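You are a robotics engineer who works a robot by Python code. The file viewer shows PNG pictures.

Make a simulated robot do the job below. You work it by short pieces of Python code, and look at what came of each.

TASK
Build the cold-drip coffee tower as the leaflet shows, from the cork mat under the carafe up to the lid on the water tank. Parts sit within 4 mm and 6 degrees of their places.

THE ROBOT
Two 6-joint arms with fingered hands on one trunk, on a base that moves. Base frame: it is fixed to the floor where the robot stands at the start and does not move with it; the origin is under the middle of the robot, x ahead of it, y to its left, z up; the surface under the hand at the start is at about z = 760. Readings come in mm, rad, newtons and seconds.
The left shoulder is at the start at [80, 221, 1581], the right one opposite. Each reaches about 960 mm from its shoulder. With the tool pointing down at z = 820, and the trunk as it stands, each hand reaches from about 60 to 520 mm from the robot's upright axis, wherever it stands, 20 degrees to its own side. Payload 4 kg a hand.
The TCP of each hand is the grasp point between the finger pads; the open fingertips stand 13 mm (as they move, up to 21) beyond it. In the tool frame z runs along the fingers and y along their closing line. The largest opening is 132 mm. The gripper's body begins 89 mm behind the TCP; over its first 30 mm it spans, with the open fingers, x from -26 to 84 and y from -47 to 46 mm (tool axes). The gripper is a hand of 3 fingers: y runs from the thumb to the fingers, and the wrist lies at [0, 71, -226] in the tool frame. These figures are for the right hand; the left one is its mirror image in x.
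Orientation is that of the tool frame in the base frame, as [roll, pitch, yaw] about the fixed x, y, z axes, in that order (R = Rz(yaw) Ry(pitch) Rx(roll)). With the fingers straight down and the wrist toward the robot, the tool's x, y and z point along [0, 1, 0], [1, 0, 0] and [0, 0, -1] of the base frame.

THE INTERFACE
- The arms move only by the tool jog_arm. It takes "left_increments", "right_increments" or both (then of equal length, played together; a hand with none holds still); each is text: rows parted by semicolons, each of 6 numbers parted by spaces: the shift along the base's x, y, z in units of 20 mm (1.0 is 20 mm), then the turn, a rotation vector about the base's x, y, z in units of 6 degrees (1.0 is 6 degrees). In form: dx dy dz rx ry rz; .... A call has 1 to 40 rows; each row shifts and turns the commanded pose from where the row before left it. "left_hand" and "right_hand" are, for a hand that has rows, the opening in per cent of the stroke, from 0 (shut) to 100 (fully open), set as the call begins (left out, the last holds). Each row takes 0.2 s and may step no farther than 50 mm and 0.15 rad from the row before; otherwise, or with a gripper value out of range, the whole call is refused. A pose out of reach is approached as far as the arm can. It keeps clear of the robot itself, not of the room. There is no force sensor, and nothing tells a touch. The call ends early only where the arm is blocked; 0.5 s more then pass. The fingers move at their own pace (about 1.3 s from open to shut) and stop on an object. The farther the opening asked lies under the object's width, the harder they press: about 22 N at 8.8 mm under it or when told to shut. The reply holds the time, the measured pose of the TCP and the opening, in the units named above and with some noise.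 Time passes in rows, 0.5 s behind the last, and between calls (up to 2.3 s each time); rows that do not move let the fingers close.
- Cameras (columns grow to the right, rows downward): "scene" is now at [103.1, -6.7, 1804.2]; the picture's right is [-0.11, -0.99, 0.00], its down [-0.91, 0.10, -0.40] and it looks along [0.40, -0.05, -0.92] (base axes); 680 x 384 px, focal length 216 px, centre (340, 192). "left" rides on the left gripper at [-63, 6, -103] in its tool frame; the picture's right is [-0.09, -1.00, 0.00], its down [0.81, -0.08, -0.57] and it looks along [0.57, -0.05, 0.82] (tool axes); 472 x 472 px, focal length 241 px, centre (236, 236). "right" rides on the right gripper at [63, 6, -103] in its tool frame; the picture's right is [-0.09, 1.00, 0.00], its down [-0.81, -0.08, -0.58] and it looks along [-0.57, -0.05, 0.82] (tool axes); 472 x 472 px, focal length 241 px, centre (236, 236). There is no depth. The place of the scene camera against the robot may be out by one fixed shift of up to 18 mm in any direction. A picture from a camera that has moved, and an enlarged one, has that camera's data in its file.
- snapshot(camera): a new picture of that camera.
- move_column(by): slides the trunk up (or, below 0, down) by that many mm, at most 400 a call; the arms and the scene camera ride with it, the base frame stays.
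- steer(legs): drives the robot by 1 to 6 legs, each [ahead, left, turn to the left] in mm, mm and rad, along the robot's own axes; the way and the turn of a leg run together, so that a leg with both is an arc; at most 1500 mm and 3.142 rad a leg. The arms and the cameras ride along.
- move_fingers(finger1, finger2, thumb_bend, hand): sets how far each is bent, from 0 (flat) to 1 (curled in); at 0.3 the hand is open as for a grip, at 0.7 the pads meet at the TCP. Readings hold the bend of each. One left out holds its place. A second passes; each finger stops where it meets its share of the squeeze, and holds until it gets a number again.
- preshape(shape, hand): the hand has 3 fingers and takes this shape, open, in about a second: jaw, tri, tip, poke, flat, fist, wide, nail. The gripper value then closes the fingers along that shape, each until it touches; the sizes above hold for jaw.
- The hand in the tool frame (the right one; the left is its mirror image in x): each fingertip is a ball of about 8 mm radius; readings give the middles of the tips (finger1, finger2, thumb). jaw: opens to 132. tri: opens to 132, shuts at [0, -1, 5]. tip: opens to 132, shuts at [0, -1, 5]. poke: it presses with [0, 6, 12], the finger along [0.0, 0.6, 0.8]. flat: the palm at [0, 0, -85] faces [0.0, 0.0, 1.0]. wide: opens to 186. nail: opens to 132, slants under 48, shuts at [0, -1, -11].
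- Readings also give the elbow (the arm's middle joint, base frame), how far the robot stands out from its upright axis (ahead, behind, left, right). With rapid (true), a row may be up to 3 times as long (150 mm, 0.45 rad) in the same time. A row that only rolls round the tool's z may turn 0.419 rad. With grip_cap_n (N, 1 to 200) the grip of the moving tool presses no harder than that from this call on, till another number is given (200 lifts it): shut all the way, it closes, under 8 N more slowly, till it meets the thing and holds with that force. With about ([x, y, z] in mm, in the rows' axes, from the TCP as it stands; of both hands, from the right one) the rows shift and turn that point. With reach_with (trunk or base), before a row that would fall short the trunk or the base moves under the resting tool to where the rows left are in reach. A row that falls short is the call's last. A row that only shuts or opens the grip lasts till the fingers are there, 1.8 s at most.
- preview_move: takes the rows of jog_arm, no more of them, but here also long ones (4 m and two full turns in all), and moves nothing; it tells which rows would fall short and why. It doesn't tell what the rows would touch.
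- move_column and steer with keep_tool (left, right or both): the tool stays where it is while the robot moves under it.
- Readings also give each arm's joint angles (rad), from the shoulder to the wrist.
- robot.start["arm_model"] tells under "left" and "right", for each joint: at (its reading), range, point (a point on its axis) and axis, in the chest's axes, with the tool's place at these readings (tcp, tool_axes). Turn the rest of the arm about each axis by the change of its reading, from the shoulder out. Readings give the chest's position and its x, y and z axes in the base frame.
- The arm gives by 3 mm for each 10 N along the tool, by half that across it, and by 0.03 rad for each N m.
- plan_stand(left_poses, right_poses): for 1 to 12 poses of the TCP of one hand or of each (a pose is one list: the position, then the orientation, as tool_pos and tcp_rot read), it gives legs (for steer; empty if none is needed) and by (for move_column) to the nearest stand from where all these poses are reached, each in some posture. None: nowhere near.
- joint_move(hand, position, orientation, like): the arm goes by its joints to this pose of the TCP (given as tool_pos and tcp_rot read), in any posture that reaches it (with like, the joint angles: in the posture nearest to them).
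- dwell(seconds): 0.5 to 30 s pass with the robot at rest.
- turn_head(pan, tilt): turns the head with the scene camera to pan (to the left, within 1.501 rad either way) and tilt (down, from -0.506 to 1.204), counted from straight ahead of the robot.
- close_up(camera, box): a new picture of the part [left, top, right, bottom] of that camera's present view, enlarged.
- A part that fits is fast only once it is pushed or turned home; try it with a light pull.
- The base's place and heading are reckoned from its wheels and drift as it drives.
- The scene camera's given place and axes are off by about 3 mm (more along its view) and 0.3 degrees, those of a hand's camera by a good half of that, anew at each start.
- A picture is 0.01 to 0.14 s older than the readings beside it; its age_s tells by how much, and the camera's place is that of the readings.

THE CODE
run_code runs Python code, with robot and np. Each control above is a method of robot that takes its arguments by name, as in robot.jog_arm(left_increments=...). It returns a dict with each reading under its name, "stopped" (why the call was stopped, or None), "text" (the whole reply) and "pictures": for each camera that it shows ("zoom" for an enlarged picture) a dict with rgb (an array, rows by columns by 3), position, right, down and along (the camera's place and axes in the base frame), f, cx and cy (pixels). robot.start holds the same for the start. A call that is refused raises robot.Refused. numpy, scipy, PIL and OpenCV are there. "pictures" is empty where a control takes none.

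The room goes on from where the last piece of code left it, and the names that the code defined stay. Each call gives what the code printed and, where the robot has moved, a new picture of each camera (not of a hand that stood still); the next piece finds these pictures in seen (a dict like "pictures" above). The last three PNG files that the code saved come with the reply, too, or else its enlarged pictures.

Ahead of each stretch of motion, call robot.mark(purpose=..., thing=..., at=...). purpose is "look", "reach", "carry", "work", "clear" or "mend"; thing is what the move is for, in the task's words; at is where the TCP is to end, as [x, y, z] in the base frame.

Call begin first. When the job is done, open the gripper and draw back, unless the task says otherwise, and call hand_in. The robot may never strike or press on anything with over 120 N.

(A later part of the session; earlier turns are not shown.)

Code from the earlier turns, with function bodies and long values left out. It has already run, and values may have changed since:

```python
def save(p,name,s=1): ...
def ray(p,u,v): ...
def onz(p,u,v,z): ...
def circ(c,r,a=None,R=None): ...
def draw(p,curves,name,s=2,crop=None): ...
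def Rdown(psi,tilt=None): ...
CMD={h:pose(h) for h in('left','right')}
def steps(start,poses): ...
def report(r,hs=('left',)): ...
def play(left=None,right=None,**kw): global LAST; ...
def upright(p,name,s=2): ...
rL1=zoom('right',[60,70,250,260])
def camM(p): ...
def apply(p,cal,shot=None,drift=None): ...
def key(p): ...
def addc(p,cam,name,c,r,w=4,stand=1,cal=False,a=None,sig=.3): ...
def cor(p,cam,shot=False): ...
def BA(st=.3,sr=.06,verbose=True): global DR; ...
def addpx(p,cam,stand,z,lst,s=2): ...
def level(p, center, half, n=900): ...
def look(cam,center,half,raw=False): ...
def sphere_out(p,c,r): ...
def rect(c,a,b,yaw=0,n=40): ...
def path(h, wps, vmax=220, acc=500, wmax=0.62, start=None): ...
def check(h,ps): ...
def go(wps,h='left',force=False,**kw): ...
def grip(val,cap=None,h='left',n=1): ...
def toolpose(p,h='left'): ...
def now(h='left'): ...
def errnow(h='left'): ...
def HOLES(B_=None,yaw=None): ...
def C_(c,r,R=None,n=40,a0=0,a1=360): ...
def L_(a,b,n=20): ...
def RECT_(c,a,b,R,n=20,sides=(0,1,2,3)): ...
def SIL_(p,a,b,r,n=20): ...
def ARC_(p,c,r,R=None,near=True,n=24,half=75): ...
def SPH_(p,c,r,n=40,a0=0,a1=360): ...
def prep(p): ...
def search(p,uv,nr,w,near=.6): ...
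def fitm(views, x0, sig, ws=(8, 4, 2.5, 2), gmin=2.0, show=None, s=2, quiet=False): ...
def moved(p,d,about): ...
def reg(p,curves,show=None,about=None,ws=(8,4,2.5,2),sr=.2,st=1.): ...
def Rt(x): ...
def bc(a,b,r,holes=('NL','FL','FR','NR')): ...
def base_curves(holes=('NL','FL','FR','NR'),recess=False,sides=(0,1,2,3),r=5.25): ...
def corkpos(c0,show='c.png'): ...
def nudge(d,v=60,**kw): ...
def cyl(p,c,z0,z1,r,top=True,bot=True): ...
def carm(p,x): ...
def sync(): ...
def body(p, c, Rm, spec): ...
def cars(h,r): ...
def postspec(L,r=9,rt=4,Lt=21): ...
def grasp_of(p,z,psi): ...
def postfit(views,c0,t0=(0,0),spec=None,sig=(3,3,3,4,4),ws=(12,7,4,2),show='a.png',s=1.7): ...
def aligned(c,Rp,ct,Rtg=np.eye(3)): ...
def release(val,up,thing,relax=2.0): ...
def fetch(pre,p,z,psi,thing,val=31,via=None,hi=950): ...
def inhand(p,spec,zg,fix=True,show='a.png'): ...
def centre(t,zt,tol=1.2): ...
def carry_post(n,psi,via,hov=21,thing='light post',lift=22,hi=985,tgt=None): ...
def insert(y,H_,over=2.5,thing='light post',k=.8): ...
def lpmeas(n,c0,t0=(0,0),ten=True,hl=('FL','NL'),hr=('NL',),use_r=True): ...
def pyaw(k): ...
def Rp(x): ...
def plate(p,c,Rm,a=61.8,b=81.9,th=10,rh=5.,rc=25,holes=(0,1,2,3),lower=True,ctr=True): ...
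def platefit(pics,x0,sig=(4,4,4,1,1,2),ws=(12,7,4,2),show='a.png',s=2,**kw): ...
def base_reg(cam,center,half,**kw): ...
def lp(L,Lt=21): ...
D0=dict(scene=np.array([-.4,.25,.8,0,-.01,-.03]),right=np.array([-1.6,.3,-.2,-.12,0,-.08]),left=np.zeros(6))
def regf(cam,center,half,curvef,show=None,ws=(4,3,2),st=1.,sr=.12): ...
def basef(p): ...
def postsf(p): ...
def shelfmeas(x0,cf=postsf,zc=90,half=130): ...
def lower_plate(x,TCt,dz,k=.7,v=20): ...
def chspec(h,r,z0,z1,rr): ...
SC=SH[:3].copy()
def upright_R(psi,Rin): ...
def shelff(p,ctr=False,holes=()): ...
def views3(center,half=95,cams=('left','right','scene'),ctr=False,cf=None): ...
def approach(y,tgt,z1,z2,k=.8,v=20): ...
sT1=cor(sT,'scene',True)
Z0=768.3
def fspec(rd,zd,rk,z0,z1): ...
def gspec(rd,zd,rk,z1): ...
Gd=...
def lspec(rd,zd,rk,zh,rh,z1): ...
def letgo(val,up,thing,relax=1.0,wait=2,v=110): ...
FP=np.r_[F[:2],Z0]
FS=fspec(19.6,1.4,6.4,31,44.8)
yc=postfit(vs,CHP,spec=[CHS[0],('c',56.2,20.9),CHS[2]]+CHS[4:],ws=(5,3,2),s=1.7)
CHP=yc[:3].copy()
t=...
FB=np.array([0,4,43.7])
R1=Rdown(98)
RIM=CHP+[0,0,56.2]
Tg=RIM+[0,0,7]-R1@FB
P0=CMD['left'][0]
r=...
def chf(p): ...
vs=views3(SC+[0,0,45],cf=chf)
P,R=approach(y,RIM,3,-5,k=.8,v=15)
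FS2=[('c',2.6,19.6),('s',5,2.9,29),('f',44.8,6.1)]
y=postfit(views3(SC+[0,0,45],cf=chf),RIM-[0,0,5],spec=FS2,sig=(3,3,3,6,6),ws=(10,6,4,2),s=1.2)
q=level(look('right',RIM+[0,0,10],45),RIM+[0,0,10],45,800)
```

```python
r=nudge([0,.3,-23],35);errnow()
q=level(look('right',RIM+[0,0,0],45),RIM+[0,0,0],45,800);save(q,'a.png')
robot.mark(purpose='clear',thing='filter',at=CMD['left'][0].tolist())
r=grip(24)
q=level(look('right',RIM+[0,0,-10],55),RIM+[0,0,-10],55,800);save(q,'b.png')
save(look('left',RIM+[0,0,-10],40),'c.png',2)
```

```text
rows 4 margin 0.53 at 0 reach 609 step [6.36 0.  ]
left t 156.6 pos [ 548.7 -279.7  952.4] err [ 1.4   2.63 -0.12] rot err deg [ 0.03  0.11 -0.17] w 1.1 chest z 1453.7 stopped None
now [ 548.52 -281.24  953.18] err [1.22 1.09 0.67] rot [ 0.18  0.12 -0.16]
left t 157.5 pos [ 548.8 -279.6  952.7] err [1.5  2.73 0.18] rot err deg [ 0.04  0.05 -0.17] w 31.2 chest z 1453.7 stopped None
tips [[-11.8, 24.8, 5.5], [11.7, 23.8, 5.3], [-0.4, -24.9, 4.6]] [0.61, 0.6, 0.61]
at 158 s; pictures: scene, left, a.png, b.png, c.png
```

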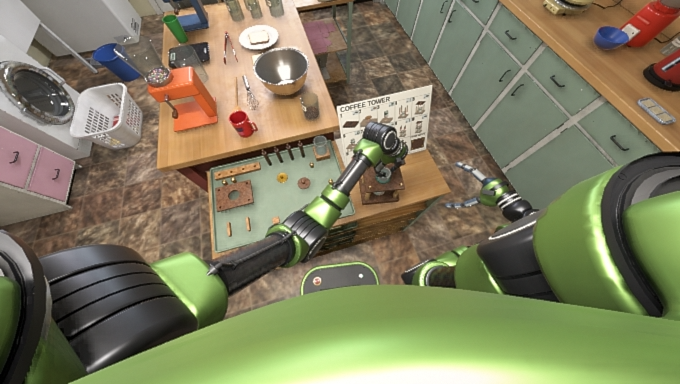

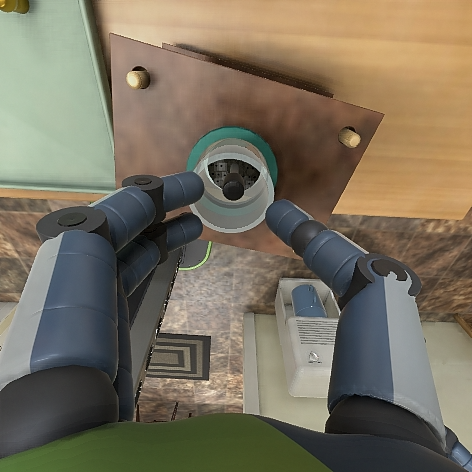

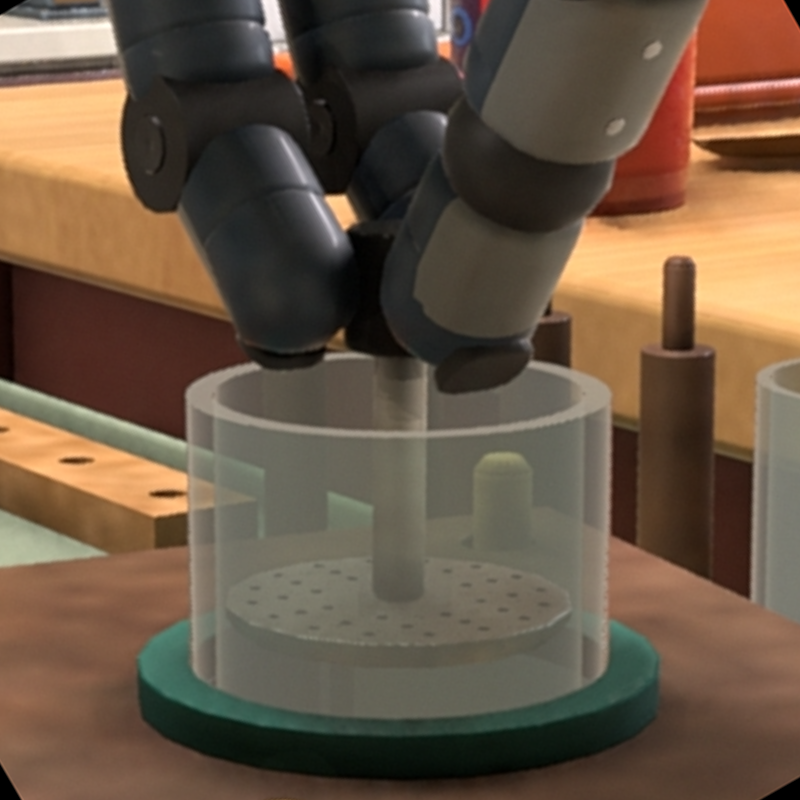

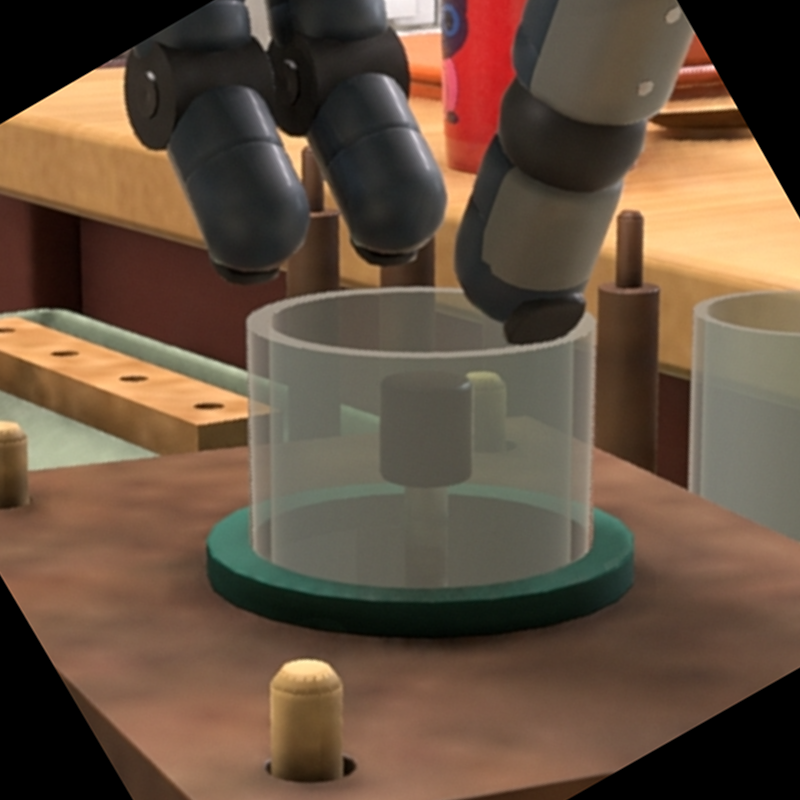

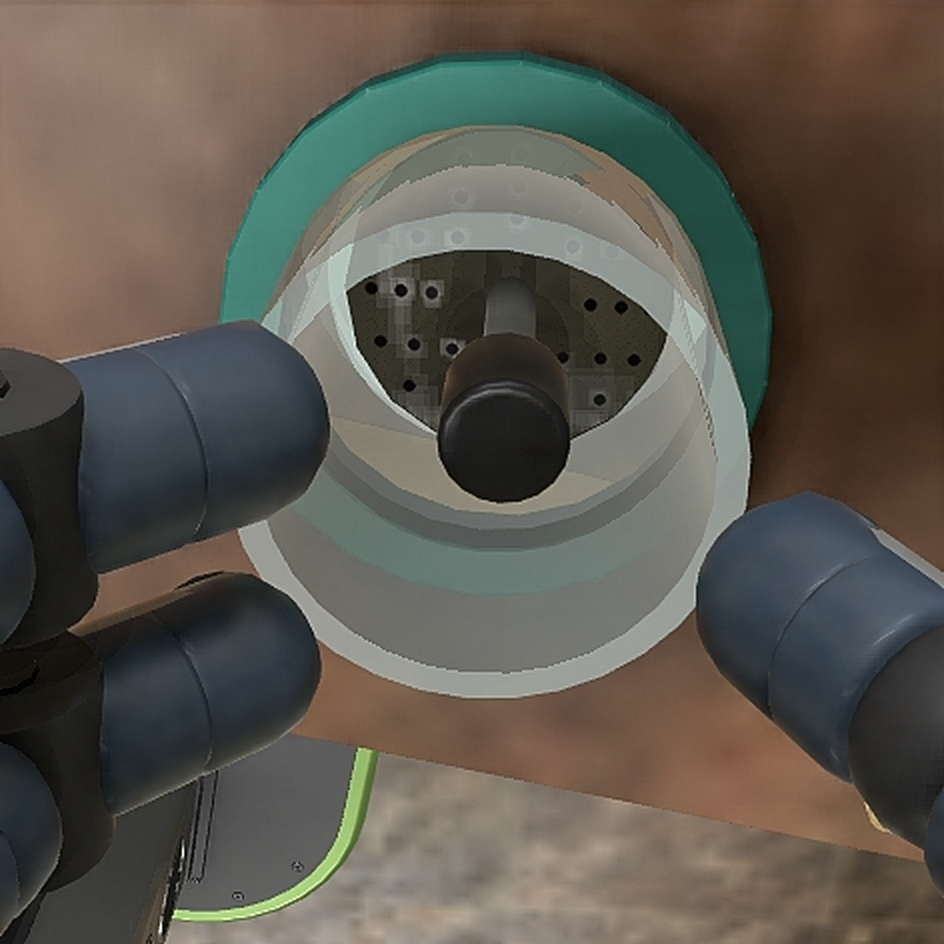

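```python
vs=views3(SC+[0,0,25],cams=('left','right'),cf=chf)
yf=postfit(vs,CHP+[0,0,3],spec=[('s',31,6.4,44),('f',44.8,6.1),('n',31,6.4),('s',20,2.9,29)],sig=(3,3,3,2,2),ws=(8,4,2),show=None);print('filter - chamber',yf[:3]-CHP,yf[3:5])
sD=look('scene',[750,135,820],100);sD=moved(sD,D0['scene'],sD['position'])
rD=cor(rL1,'right',True)
def dspec(L,r=9,rt=4,Lt=21): return [('c',L,r),('s',3,r,L),('n',0,r),('s',L+3,rt,L+Lt-1)]
DP=[]
for (u,v),(u2,v2) in zip(((369,412),(503,378),(636,345),(767,314)),((294,272),(440,238),(585,203),(728,169))):
    c=onz(sT1,u/2,v/2,Z0);o,d=ray(sT1,u2/2,v2/2);tt=((c-o)[:2]@d[:2])/(d[:2]@d[:2]);L=o[2]+tt*d[2]-Z0
    x=fitm(lambda x:[(p,body(p,np.r_[x[:2],Z0],np.eye(3),dspec(x[2],x[3],x[4]))) for p in(sT1,rD)],[c[0],c[1],L,9,4],[3,3,5,1,1],ws=(6,4,2),show='a.png',s=1.7);DP.append(np.r_[x[:2],Z0]);DL=x[2]
```

```text
fit [-1.93 -0.01 -0.08  0.11  0.04  0.06] sd [0.33 0.4  0.19 0.12 0.11 0.07] inl ['104/168']
   left shift at target [-2.02  0.18 -0.05]
  fit [-1.48 -1.11 -0.05 -0.09 -0.02 -0.01] sd [0.38 0.39 0.41 0.04 0.05 0.06] inl ['178/228']
   right shift at target [-1.39 -1.27 -0.48]
  fit [ 549.64 -271.15  884.88    9.78   -0.77] sd [0.5  0.39 0.11 0.59 0.74] inl ['84/128', '69/128']
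filter - chamber [3.15 5.35 4.65] [ 9.78 -0.77]
  fit [746.53 215.55  96.64   8.8    3.75] sd [0.14 0.09 0.23 0.07 0.1 ] inl ['134/144', '77/144']
  fit [755.93 161.51  96.47   8.75   3.72] sd [0.14 0.08 0.23 0.07 0.1 ] inl ['128/144', '102/144']
  fit [765.46 107.48  96.47   8.77   3.78] sd [0.14 0.08 0.24 0.07 0.09] inl ['133/144', '110/144']
  fit [775.01  53.47  96.52   8.88   3.79] sd [0.14 0.07 0.21 0.07 0.09] inl ['137/144', '99/144']
at 158 s; pictures: a.png
```

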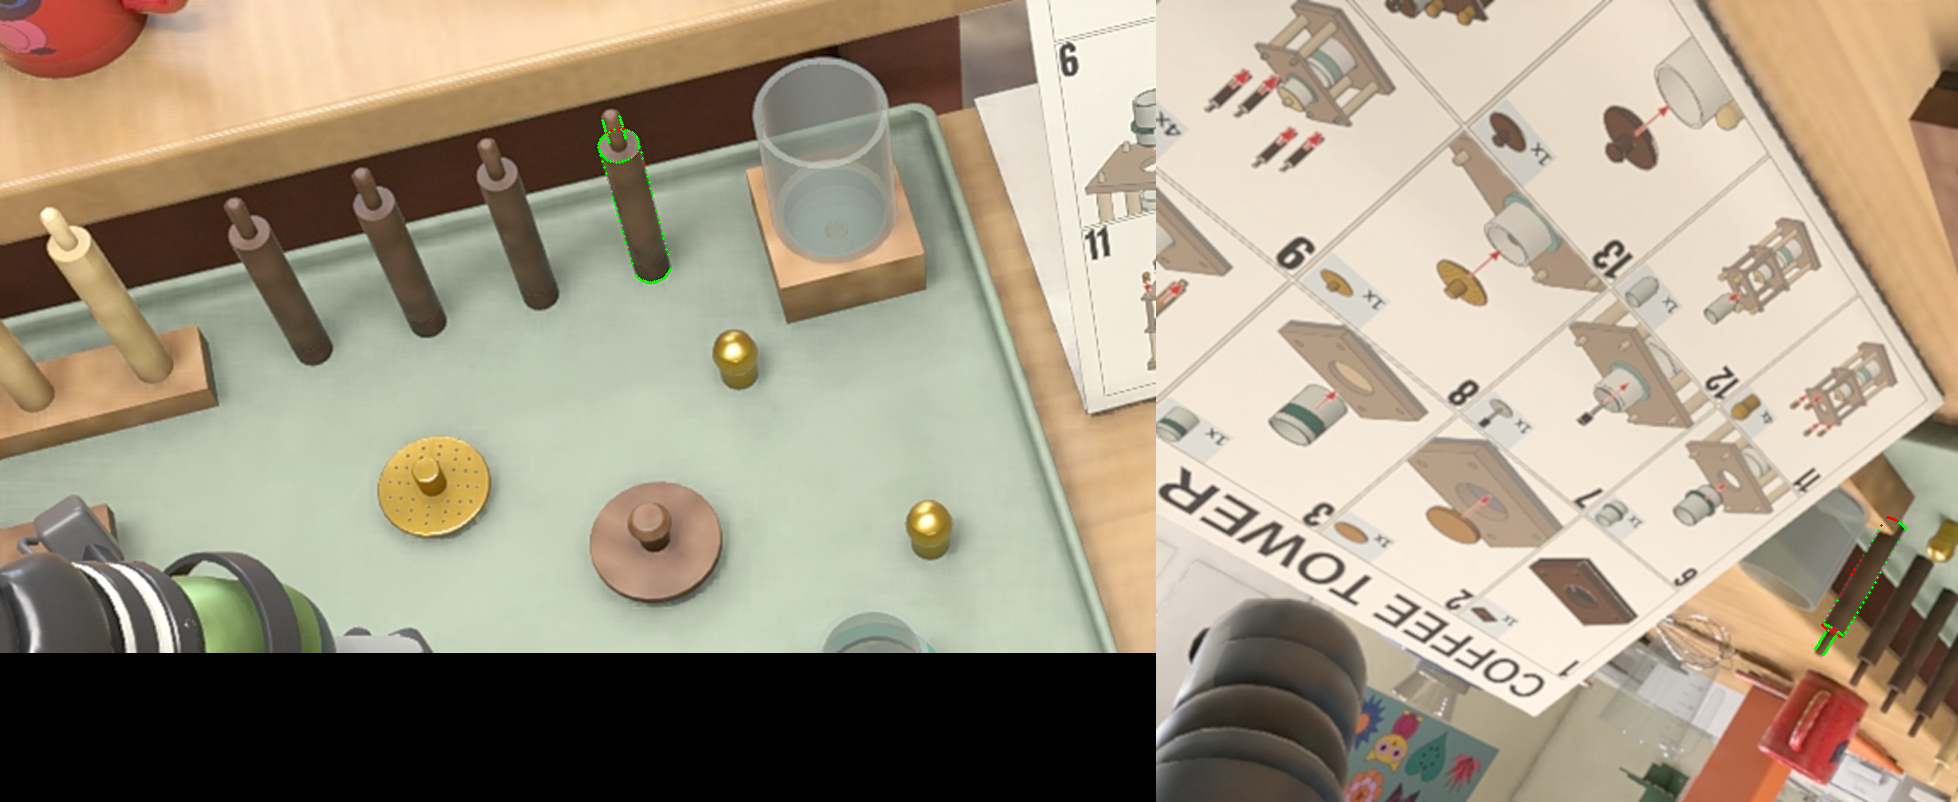

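```python
pl_=look('left',RIM+[0,0,-10],40);pl_=moved(pl_,vs[0]['d'],pl_['position']);pr_=look('right',RIM+[0,0,-10],40);pr_=moved(pr_,vs[1]['d'],pr_['position'])
yf=fitm(lambda y:[(pl_,body(pl_,y[:3],Rt(y[3:5]),[('s',32,6.5,44),('f',44.5,6.3),('n',31,6.5),('f',2.8,19.6,50),('s',5,2.9,12)])),(pr_,body(pr_,y[:3],Rt(y[3:5]),[('s',32,6.5,44),('n',31,6.5)]))],np.r_[CHP+[0,-1,3.2],0,0],[1,1,1,3,3],ws=(6,4,2),show='c.png',s=1.5);print('filter - chamber',yf[:3]-CHP,yf[3:5])
GP=np.r_[Gd[:2],Z0];GS=[('c',4.7,25.7),('s',7,6.2,19),('c',20,5.8)];OFF=np.array([.2,3.5,0]);G=grasp_of(GP,Z0+19.8,155);P0=CMD['left'][0]
robot.mark(purpose='reach',thing='brass disc',at=G.tolist())
r=go([(P0+[0,0,18],None,100,10),([575,-130,965],Rdown(108),None,60),([G[0]-25,G[1]-15,880],Rdown(153),None,40),([G[0],G[1],835],Rdown(155),None,15),(G+[0,0,20],None,100)])
P,R=errnow()
y=postfit([look('left',GP+[0,0,10],45)],GP,spec=GS,sig=(3,3,1.5,.3,.3),ws=(16,9,4,2),show='b.png');t=R.T@(y[:3]+[0,0,20]-P);print('knob top in tool',t,r['left_fingertips'])
```

```text
fit [ 548.13 -278.72  883.88   -0.9     0.67] sd [0.13 0.05 0.05 0.09 0.2 ] inl ['87/152', '39/64']
filter - chamber [ 1.64 -2.22  3.65] [-0.9   0.67]
rows 16 margin 0.42 at 11 reach 625 step [42.39  0.12]
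left t 162.2 pos [666.6 159.2 808.9] err [-0.63  1.88  0.8 ] rot err deg [ 0.14  0.29 -0.05] w 30.9 chest z 1452.0 stopped None
now [665.82 158.33 808.99] err [-1.41  1.01  0.89] rot [-0.03  0.42 -0.03]
  fit [662.97 159.42 768.75   0.12  -0.34] sd [0.06 0.11 0.2  0.16 0.16] inl ['73/120']
knob top in tool [ 0.15  2.91 20.26] [[-11.8, 24.8, 5.5], [11.7, 23.8, 5.3], [-0.4, -24.9, 4.6]]
at 162 s; pictures: scene, left, c.png, b.png
```

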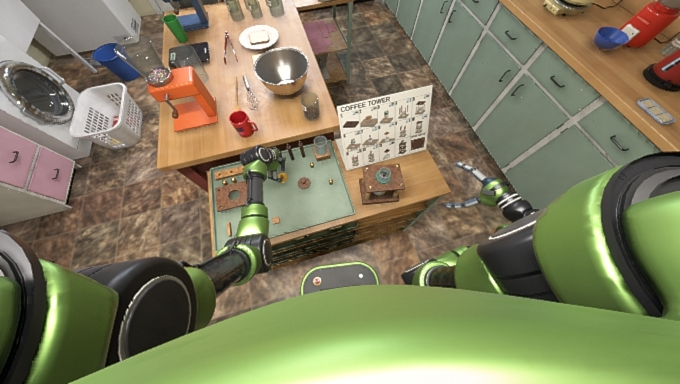

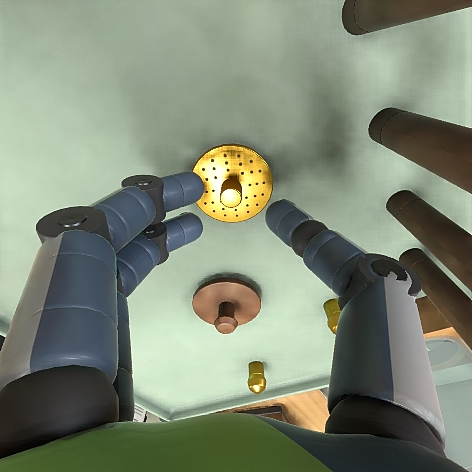

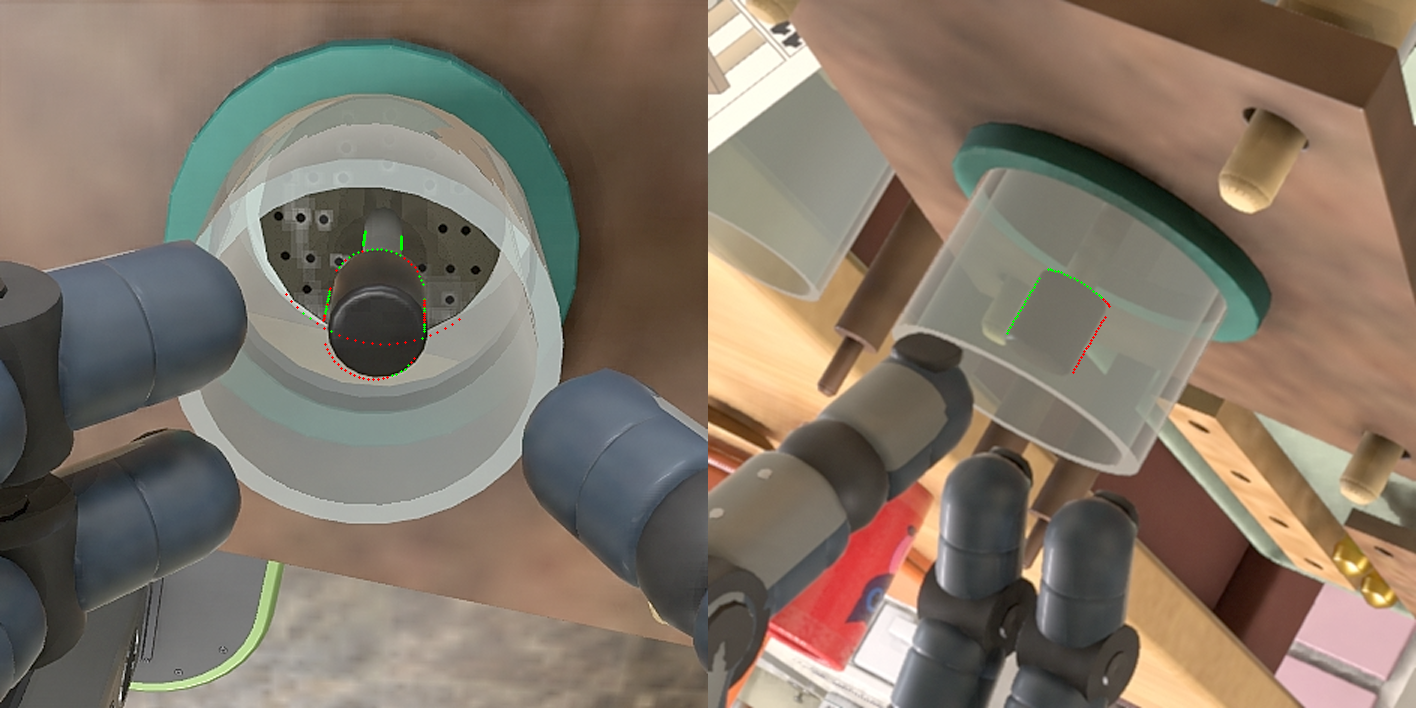

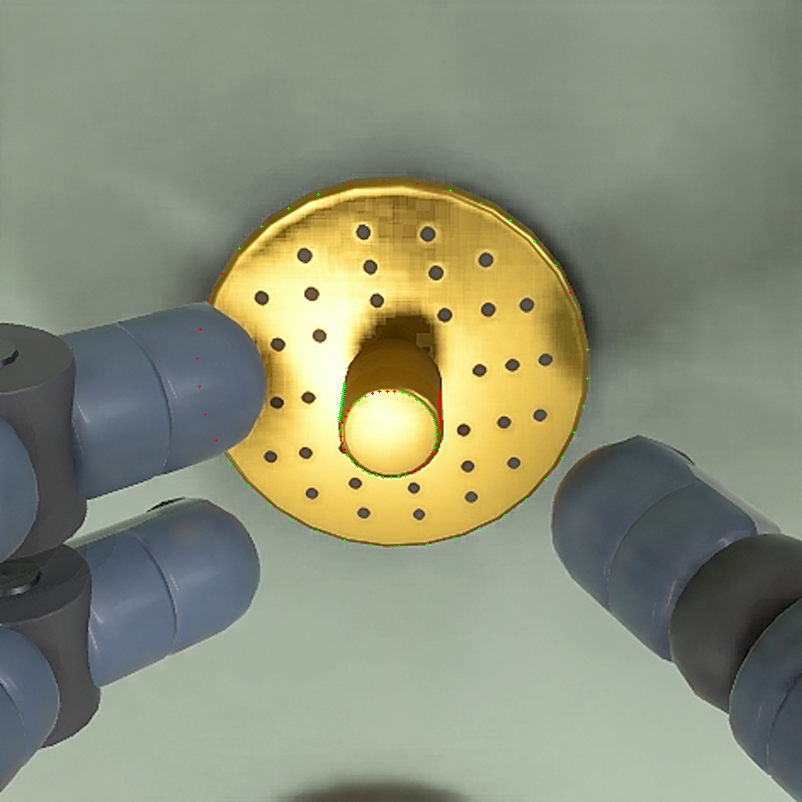

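```python
r=nudge(R@np.array([0,-.3,20.6]),50);P,R=errnow()
y=postfit([look('left',GP+[0,0,10],45)],y[:3],spec=GS,sig=(3,3,1.5,.3,.3),ws=(12,7,4,2),show='b.png');t=R.T@(y[:3]+[0,0,20]-P);print('knob top in tool',t)
q=level(look('scene',GP+[0,0,15],45),GP+[0,0,15],45,600);save(q,'a.png')
if abs(t[0])<1.5 and abs(t[1]-3.3)<2 and -1.6<t[2]<1.3:
    r=grip(0,cap=6);P,R=errnow()
    save(look('left',GP+[0,0,10],45),'c.png',1.7)
```

```text
rows 3 margin 0.52 at 0 reach 638 step [8.53 0.  ]
left t 163.2 pos [667.4 158.3 787.9] err [0.05 1.12 0.4 ] rot err deg [0.13 0.42 0.01] w 30.9 chest z 1452.0 stopped None
now [667.38 159.11 787.73] err [0.04 1.93 0.23] rot [ 0.14  0.46 -0.  ]
  fit [663.41 161.16 769.55   0.37  -0.15] sd [0.06 0.11 0.19 0.15 0.19] inl ['72/120']
knob top in tool [-0.18  4.48 -1.78]
at 163 s; pictures: scene, left, b.png, a.png
```

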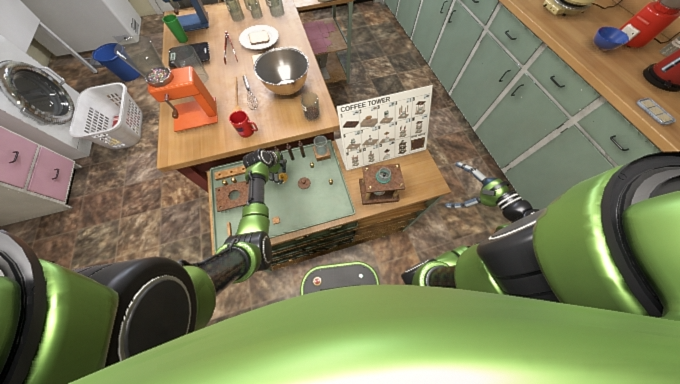

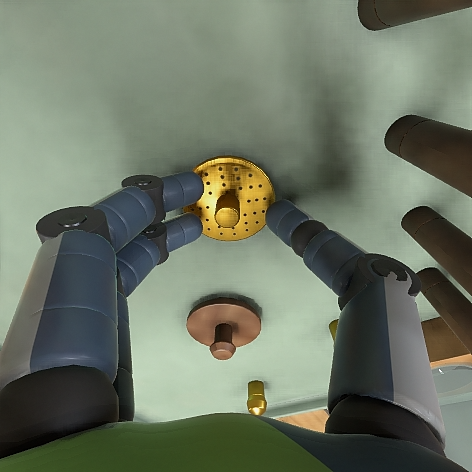

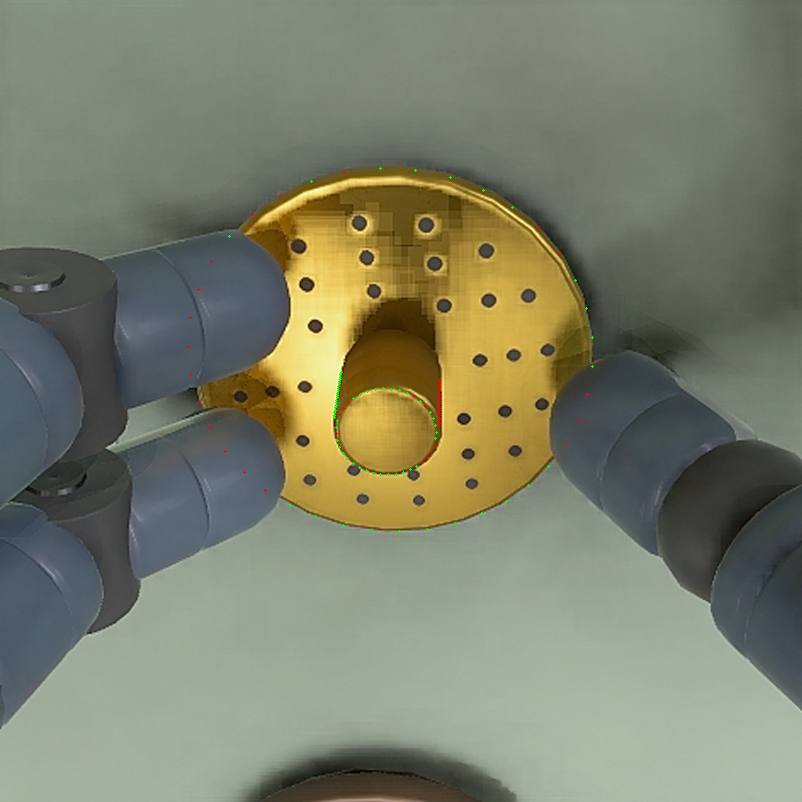

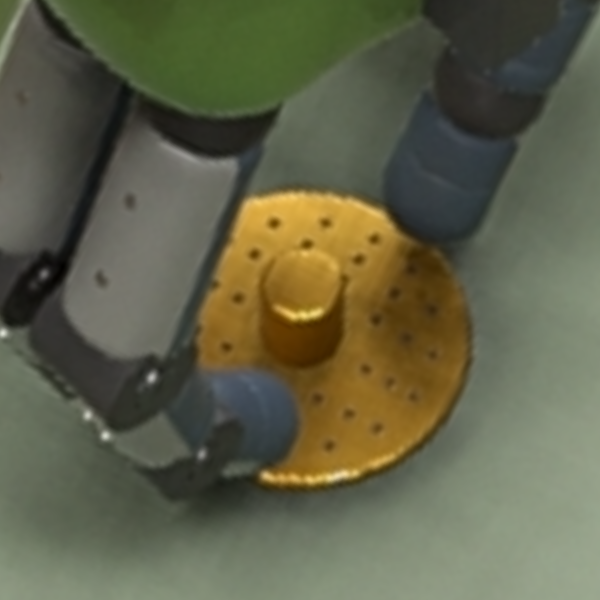

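```python
r=nudge(R@np.array([0,.6,-1.3]),20)
r=grip(0,cap=6);P,R=errnow()
y=postfit([look('left',GP+[0,0,10],45)],y[:3],spec=[('n',3.5,25.8,60),('f',4.7,25.5,30),('c',20,5.8)],sig=(3,3,.7,3,3),ws=(12,7,4,2),show='b.png');GB=R.T@(y[:3]-P);print('bottom in tool',GB,'knob top',R.T@(y[:3]+Rt(y[3:5])@[0,0,20]-P))
q=level(look('scene',GP+[0,0,15],45),GP+[0,0,15],45,600);save(q,'a.png')
```

```text
rows 1 margin 0.54 at 0 reach 637 step [1.43 0.  ]
left t 163.9 pos [666.7 158.2 790.5] err [-0.11  0.77  1.7 ] rot err deg [ 0.08  0.31 -0.16] w 30.9 chest z 1452.0 stopped None
left t 165.6 pos [666.6 158.2 790.2] err [-0.21  0.77  1.4 ] rot err deg [ 0.08  0.31 -0.16] w 1.1 chest z 1452.0 stopped None
tips [[-11.8, 10.1, 5.0], [12.6, 10.2, 4.7], [-0.1, -8.6, 4.8]] [0.69, 0.69, 0.7]
now [666.98 156.64 789.59] err [ 0.16 -0.79  0.79] rot [0.06 0.4  0.08]
  fit [662.63 157.5  767.39  -1.18  -1.73] sd [0.1  0.11 0.18 0.19 0.37] inl ['52/88']
bottom in tool [ 1.01  4.16 22.23] knob top [0.93 5.01 2.25]
at 166 s; pictures: scene, left, b.png, a.png
```

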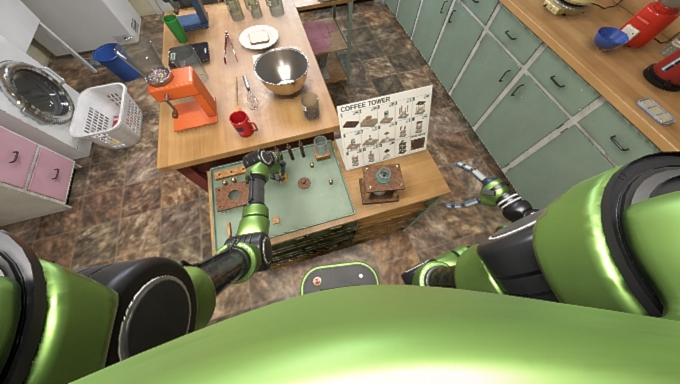

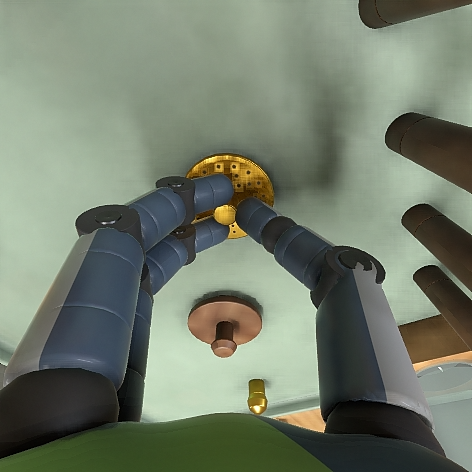

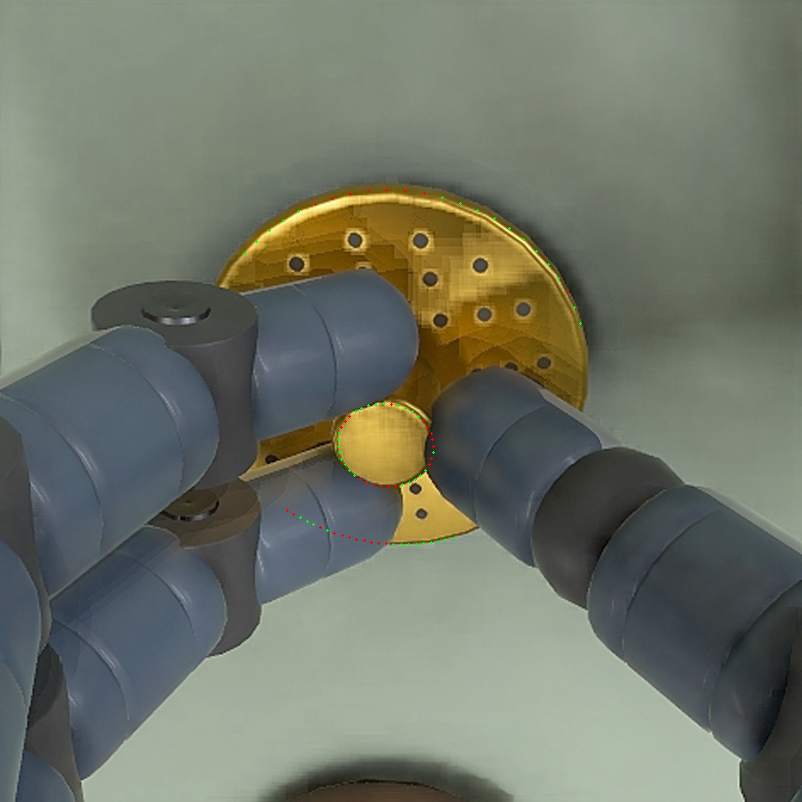

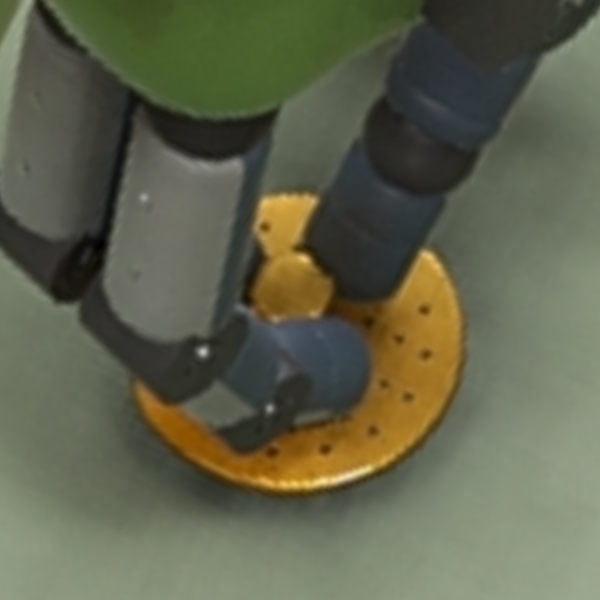

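```python
robot.mark(purpose='carry',thing='brass disc',at=[547,-281,956])
r=nudge([0,0,12],40);P,R=errnow();print(r['left_fingertips'])
GS2=[('n',3.5,25.8,60),('f',4.7,25.5,30),('c',20,5.8)]
y=postfit([look('left',P+R@[0,4,12],45)],P+R@GB,spec=GS2,sig=(3,3,2,3,3),ws=(12,7,4,2),show='b.png');print('bottom in tool',R.T@(y[:3]-P),'knob top',R.T@(y[:3]+Rt(y[3:5])@[0,0,20]-P))
q=level(look('scene',GP+[0,0,20],45),GP+[0,0,20],45,600);save(q,'a.png')
```

```text
rows 2 margin 0.52 at 1 reach 633 step [6. 0.]
left t 166.6 pos [667.5 158.9 802.3] err [0.69 1.47 1.5 ] rot err deg [ 0.08  0.31 -0.05] w 0.5 chest z 1452.0 stopped None
now [668.35 157.94 801.14] err [1.53 0.51 0.33] rot [0.11 0.39 0.04]
[[-12.5, 8.8, 5.0], [11.5, 9.7, 6.2], [-0.1, -8.6, 4.8]]
  fit [663.72 157.92 777.41  -2.66  -2.29] sd [0.12 0.12 0.2  0.22 0.39] inl ['52/88']
bottom in tool [ 1.94  4.01 23.76] knob top [1.46 5.27 3.8 ]
at 167 s; pictures: scene, left, b.png, a.png
```

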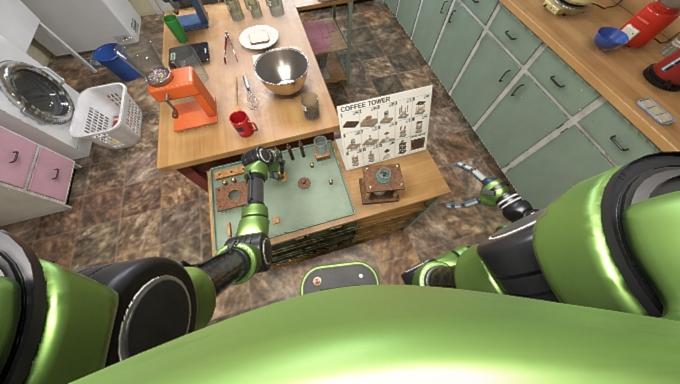

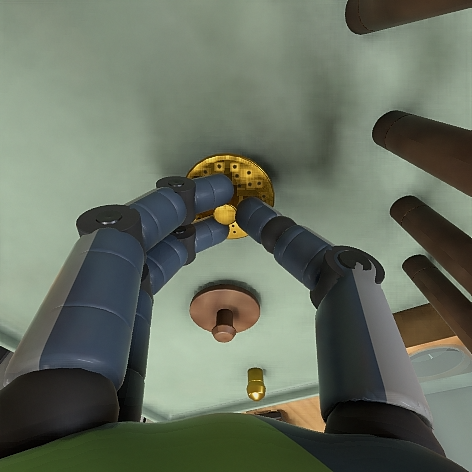

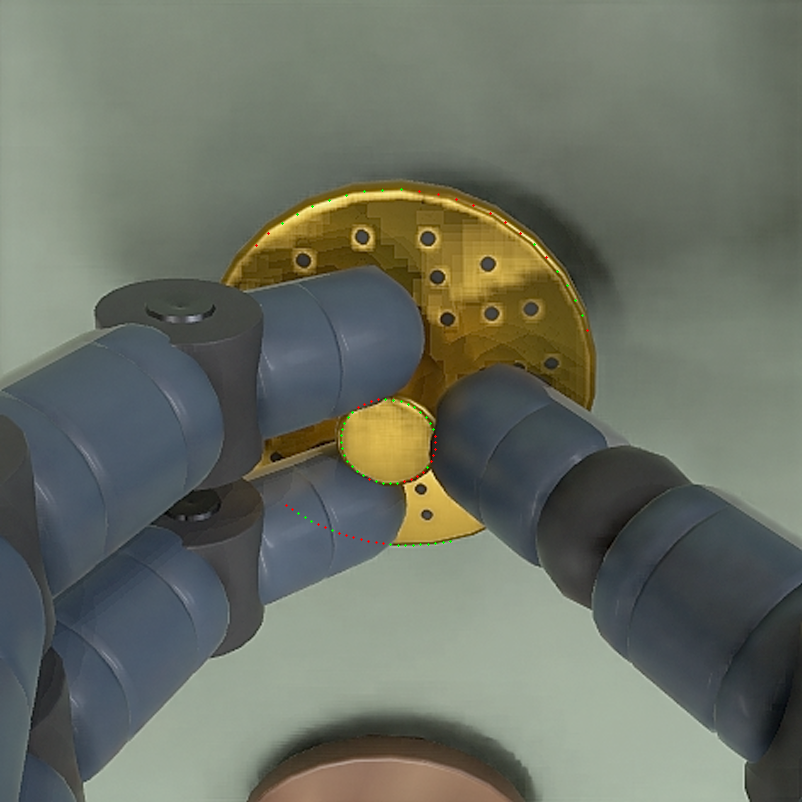

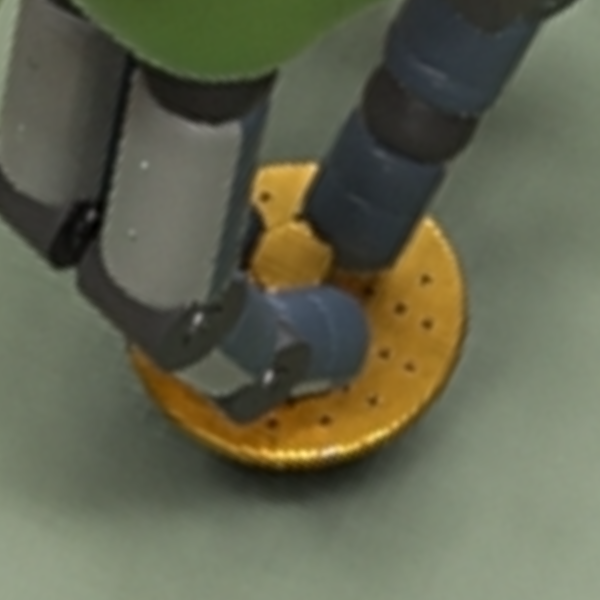

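```python
GB=np.array([.5,4.2,21.8]);R1=Rdown(98);Tg=RIM+[0,0,7]-R1@GB;P0=CMD['left'][0]
r=go([(P0+[-15,-8,50],None,None,30),([570,-120,980],Rdown(108),None,60),([Tg[0],Tg[1],980],R1,None,12),(Tg,None,60)],vmax=190,acc=300);print(r['left_fingertips']);P,R=errnow()
vs=views3(SC+[0,0,45],cf=chf)
yc=postfit(vs[1:],CHP,spec=[('n',56.2,23.8),('s',28,23.8,55),('n',25.2,29.8),('n',20.4,29.8)],sig=(2,2,.3,.2,.2),ws=(4,3,2),show=None);CHP=yc[:3].copy();RIM=CHP+[0,0,56.2];print('chamber',CHP-SC)
GS3=[('n',3.0,25.8,70),('f',4.5,25.6,70)]
y=postfit(vs,P+R@GB,spec=GS3,sig=(3,3,3,4,4),ws=(10,6,4,2),s=1.2);print('bottom - rim',y[:3]-RIM,y[3:5])
p=look('right',RIM+[0,0,10],40);p=moved(p,vs[1]['d'],p['position']);q=level(p,RIM+[0,0,10],40,800);draw(q,[circ(RIM,23.8),circ(y[:3]+[0,0,4],25.8,R=Rt(y[3:5]))],'b.png',1)
```

```text
rows 18 margin 0.41 at 2 reach 624 step [37.38  0.12]
left t 171.4 pos [ 546.7 -280.4  966.3] err [-0.87  0.19  1.08] rot err deg [-0.11  0.16  0.23] w 0.5 chest z 1451.0 stopped None
[[-12.2, 9.5, 4.8], [11.5, 8.6, 5.8], [0.2, -8.6, 4.5]]
now [ 549.03 -278.23  966.5 ] err [1.46 2.36 1.28] rot [0.   0.1  0.21]
  fit [-2.16 -1.83  0.33 -0.    0.18  0.08] sd [0.37 0.44 0.2  0.12 0.12 0.07] inl ['106/168']
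   left shift at target [-2.53 -1.92  0.53]
  fit [-2.14 -0.99  0.45 -0.13 -0.01  0.03] sd [0.4  0.42 0.45 0.05 0.06 0.06] inl ['170/228']
   right shift at target [-2.31 -1.06 -0.27]
  fit [-1.47  0.77  1.69 -0.05  0.03  0.04] sd [0.81 0.84 0.71 0.06 0.06 0.06] inl ['177/228']
   scene shift at target [-1.76  0.45  1.64]
  fit [ 548.74 -276.86  880.31    0.07   -0.06] sd [0.11 0.13 0.07 0.15 0.13] inl ['108/112', '89/112']
chamber [  1.18   0.79 -20.08]
  fit [ 546.62 -275.89  944.15    0.8    -0.51] sd [0.12 0.15 0.08 0.23 0.28] inl ['19/48', '21/48', '27/48']
bottom - rim [-2.12  0.97  7.64] [ 0.8  -0.51]
at 171 s; pictures: scene, left, a.png, b.png
```

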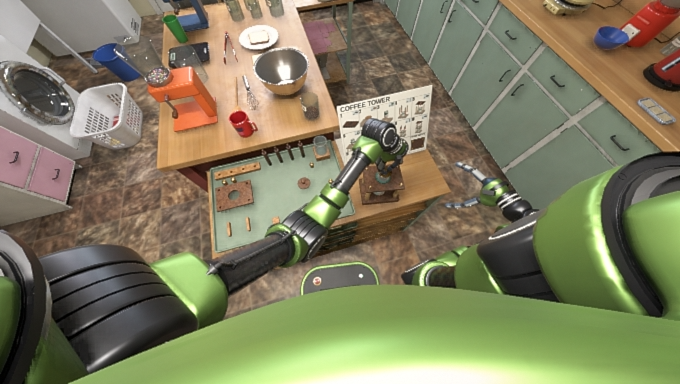

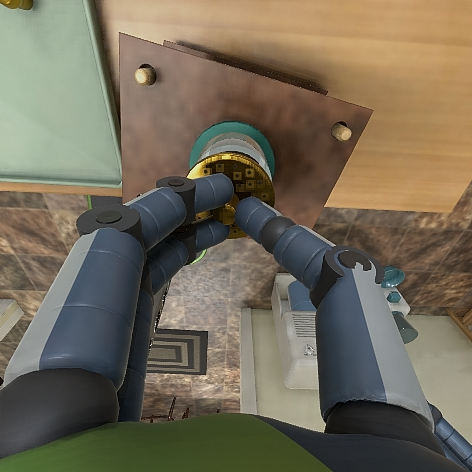

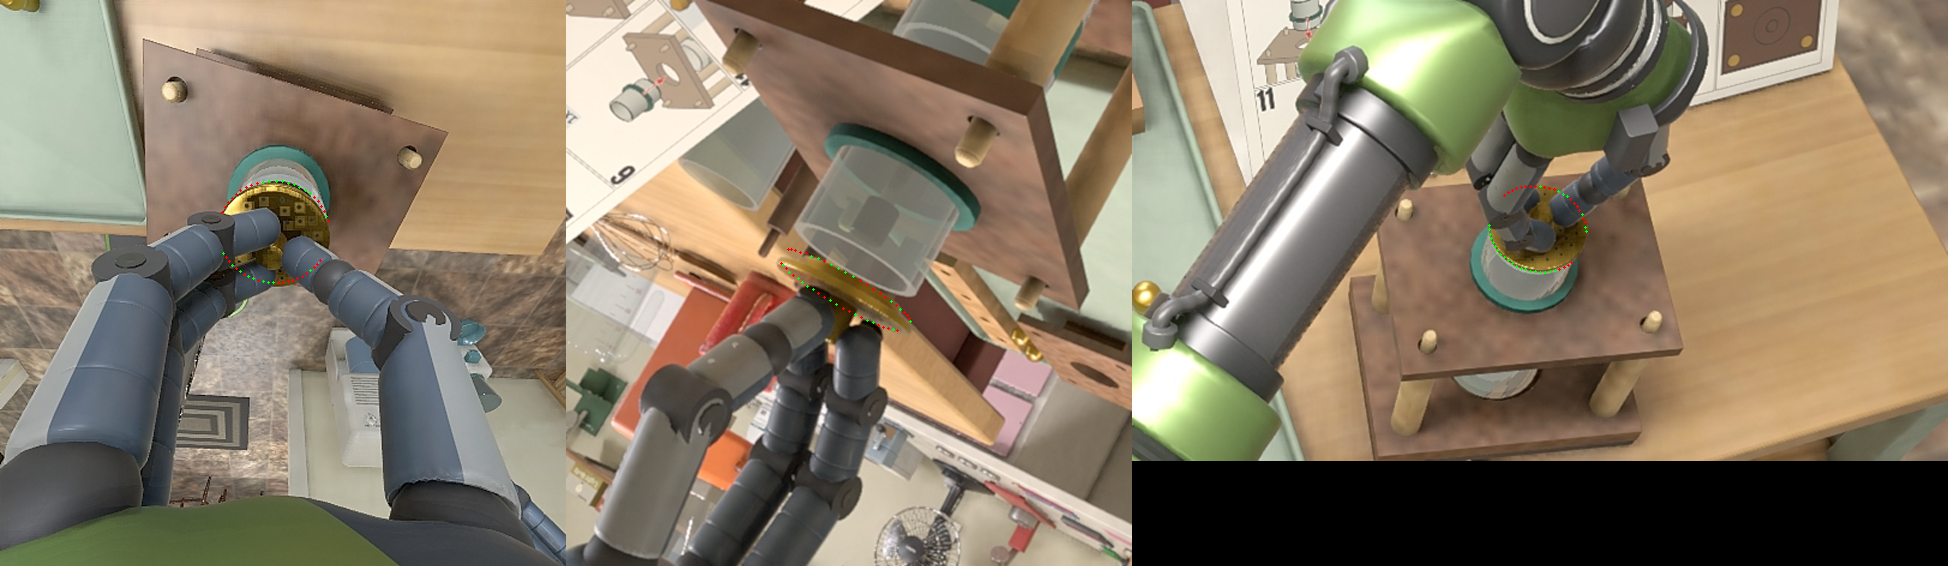

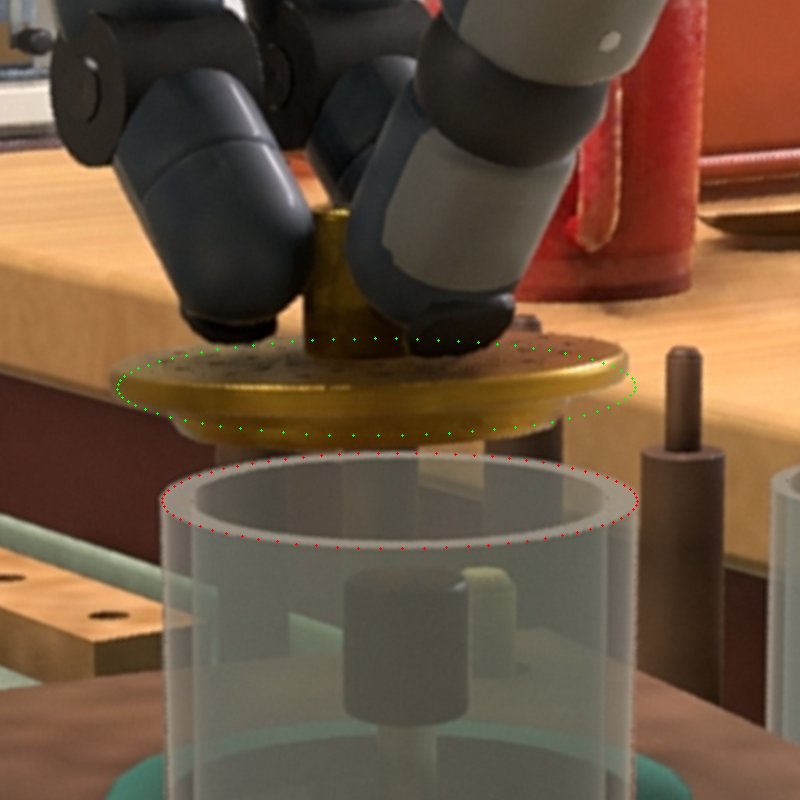

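```python
def zoomed(vs,cams,c,half): 
    out=[]
    for v,cam in zip(vs,cams):
        p=look(cam,c,half);out.append(moved(p,v['d'],p['position']))
    return out
CAMS=('left','right','scene')
zs=zoomed(vs,CAMS,RIM+[0,0,12],36)
def gdisc(p,cam,y):
    sp=dict(left=[('n',0.3,25.8,80),('f',3,25.7,40)],right=[('n',0.2,25.7,80),('f',3,25.6,85),('n',2.8,25.7,60),('n',-3,19.3,70)],scene=[('n',0.3,25.8,85),('f',3,25.7,85)])[cam]
    return body(p,y[:3],Rt(y[3:5]),sp)
best=None
for t0 in((0,-3.5),(-3,-3),(-3,0),(-5,-2)):
    y1=fitm(lambda y:[(p,gdisc(p,c,y)) for p,c in zip(zs,CAMS)],np.r_[RIM+[-2.5,1.5,11],t0],[3,3,3,4,4],ws=(10,6,4,2))
y=fitm(lambda y:[(p,gdisc(p,c,y)) for p,c in zip(zs,CAMS)],y1,[3,3,3,4,4],ws=(4,2),show='a.png',s=1.2);print(y[:3]-RIM,y[3:])
```

```text
fit [ 546.89 -275.42  948.19    0.12   -5.97] sd [0.05 0.07 0.05 0.16 0.14] inl ['14/48', '38/96', '30/48']
  fit [ 545.95 -275.87  947.86   -3.54   -0.25] sd [0.04 0.05 0.04 0.12 0.1 ] inl ['23/48', '54/96', '27/48']
  fit [ 545.94 -275.87  947.86   -3.53   -0.24] sd [0.04 0.05 0.04 0.12 0.1 ] inl ['23/48', '53/96', '27/48']
  fit [ 545.96 -275.9   947.86   -3.66   -0.38] sd [0.04 0.05 0.04 0.12 0.11] inl ['28/48', '48/96', '28/48']
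  fit [ 545.95 -275.86  947.86   -3.53   -0.24] sd [0.04 0.05 0.04 0.12 0.1 ] inl ['23/48', '54/96', '27/48']
[-2.8   1.   11.35] [-3.53 -0.24]
at 171 s; pictures: a.png
```

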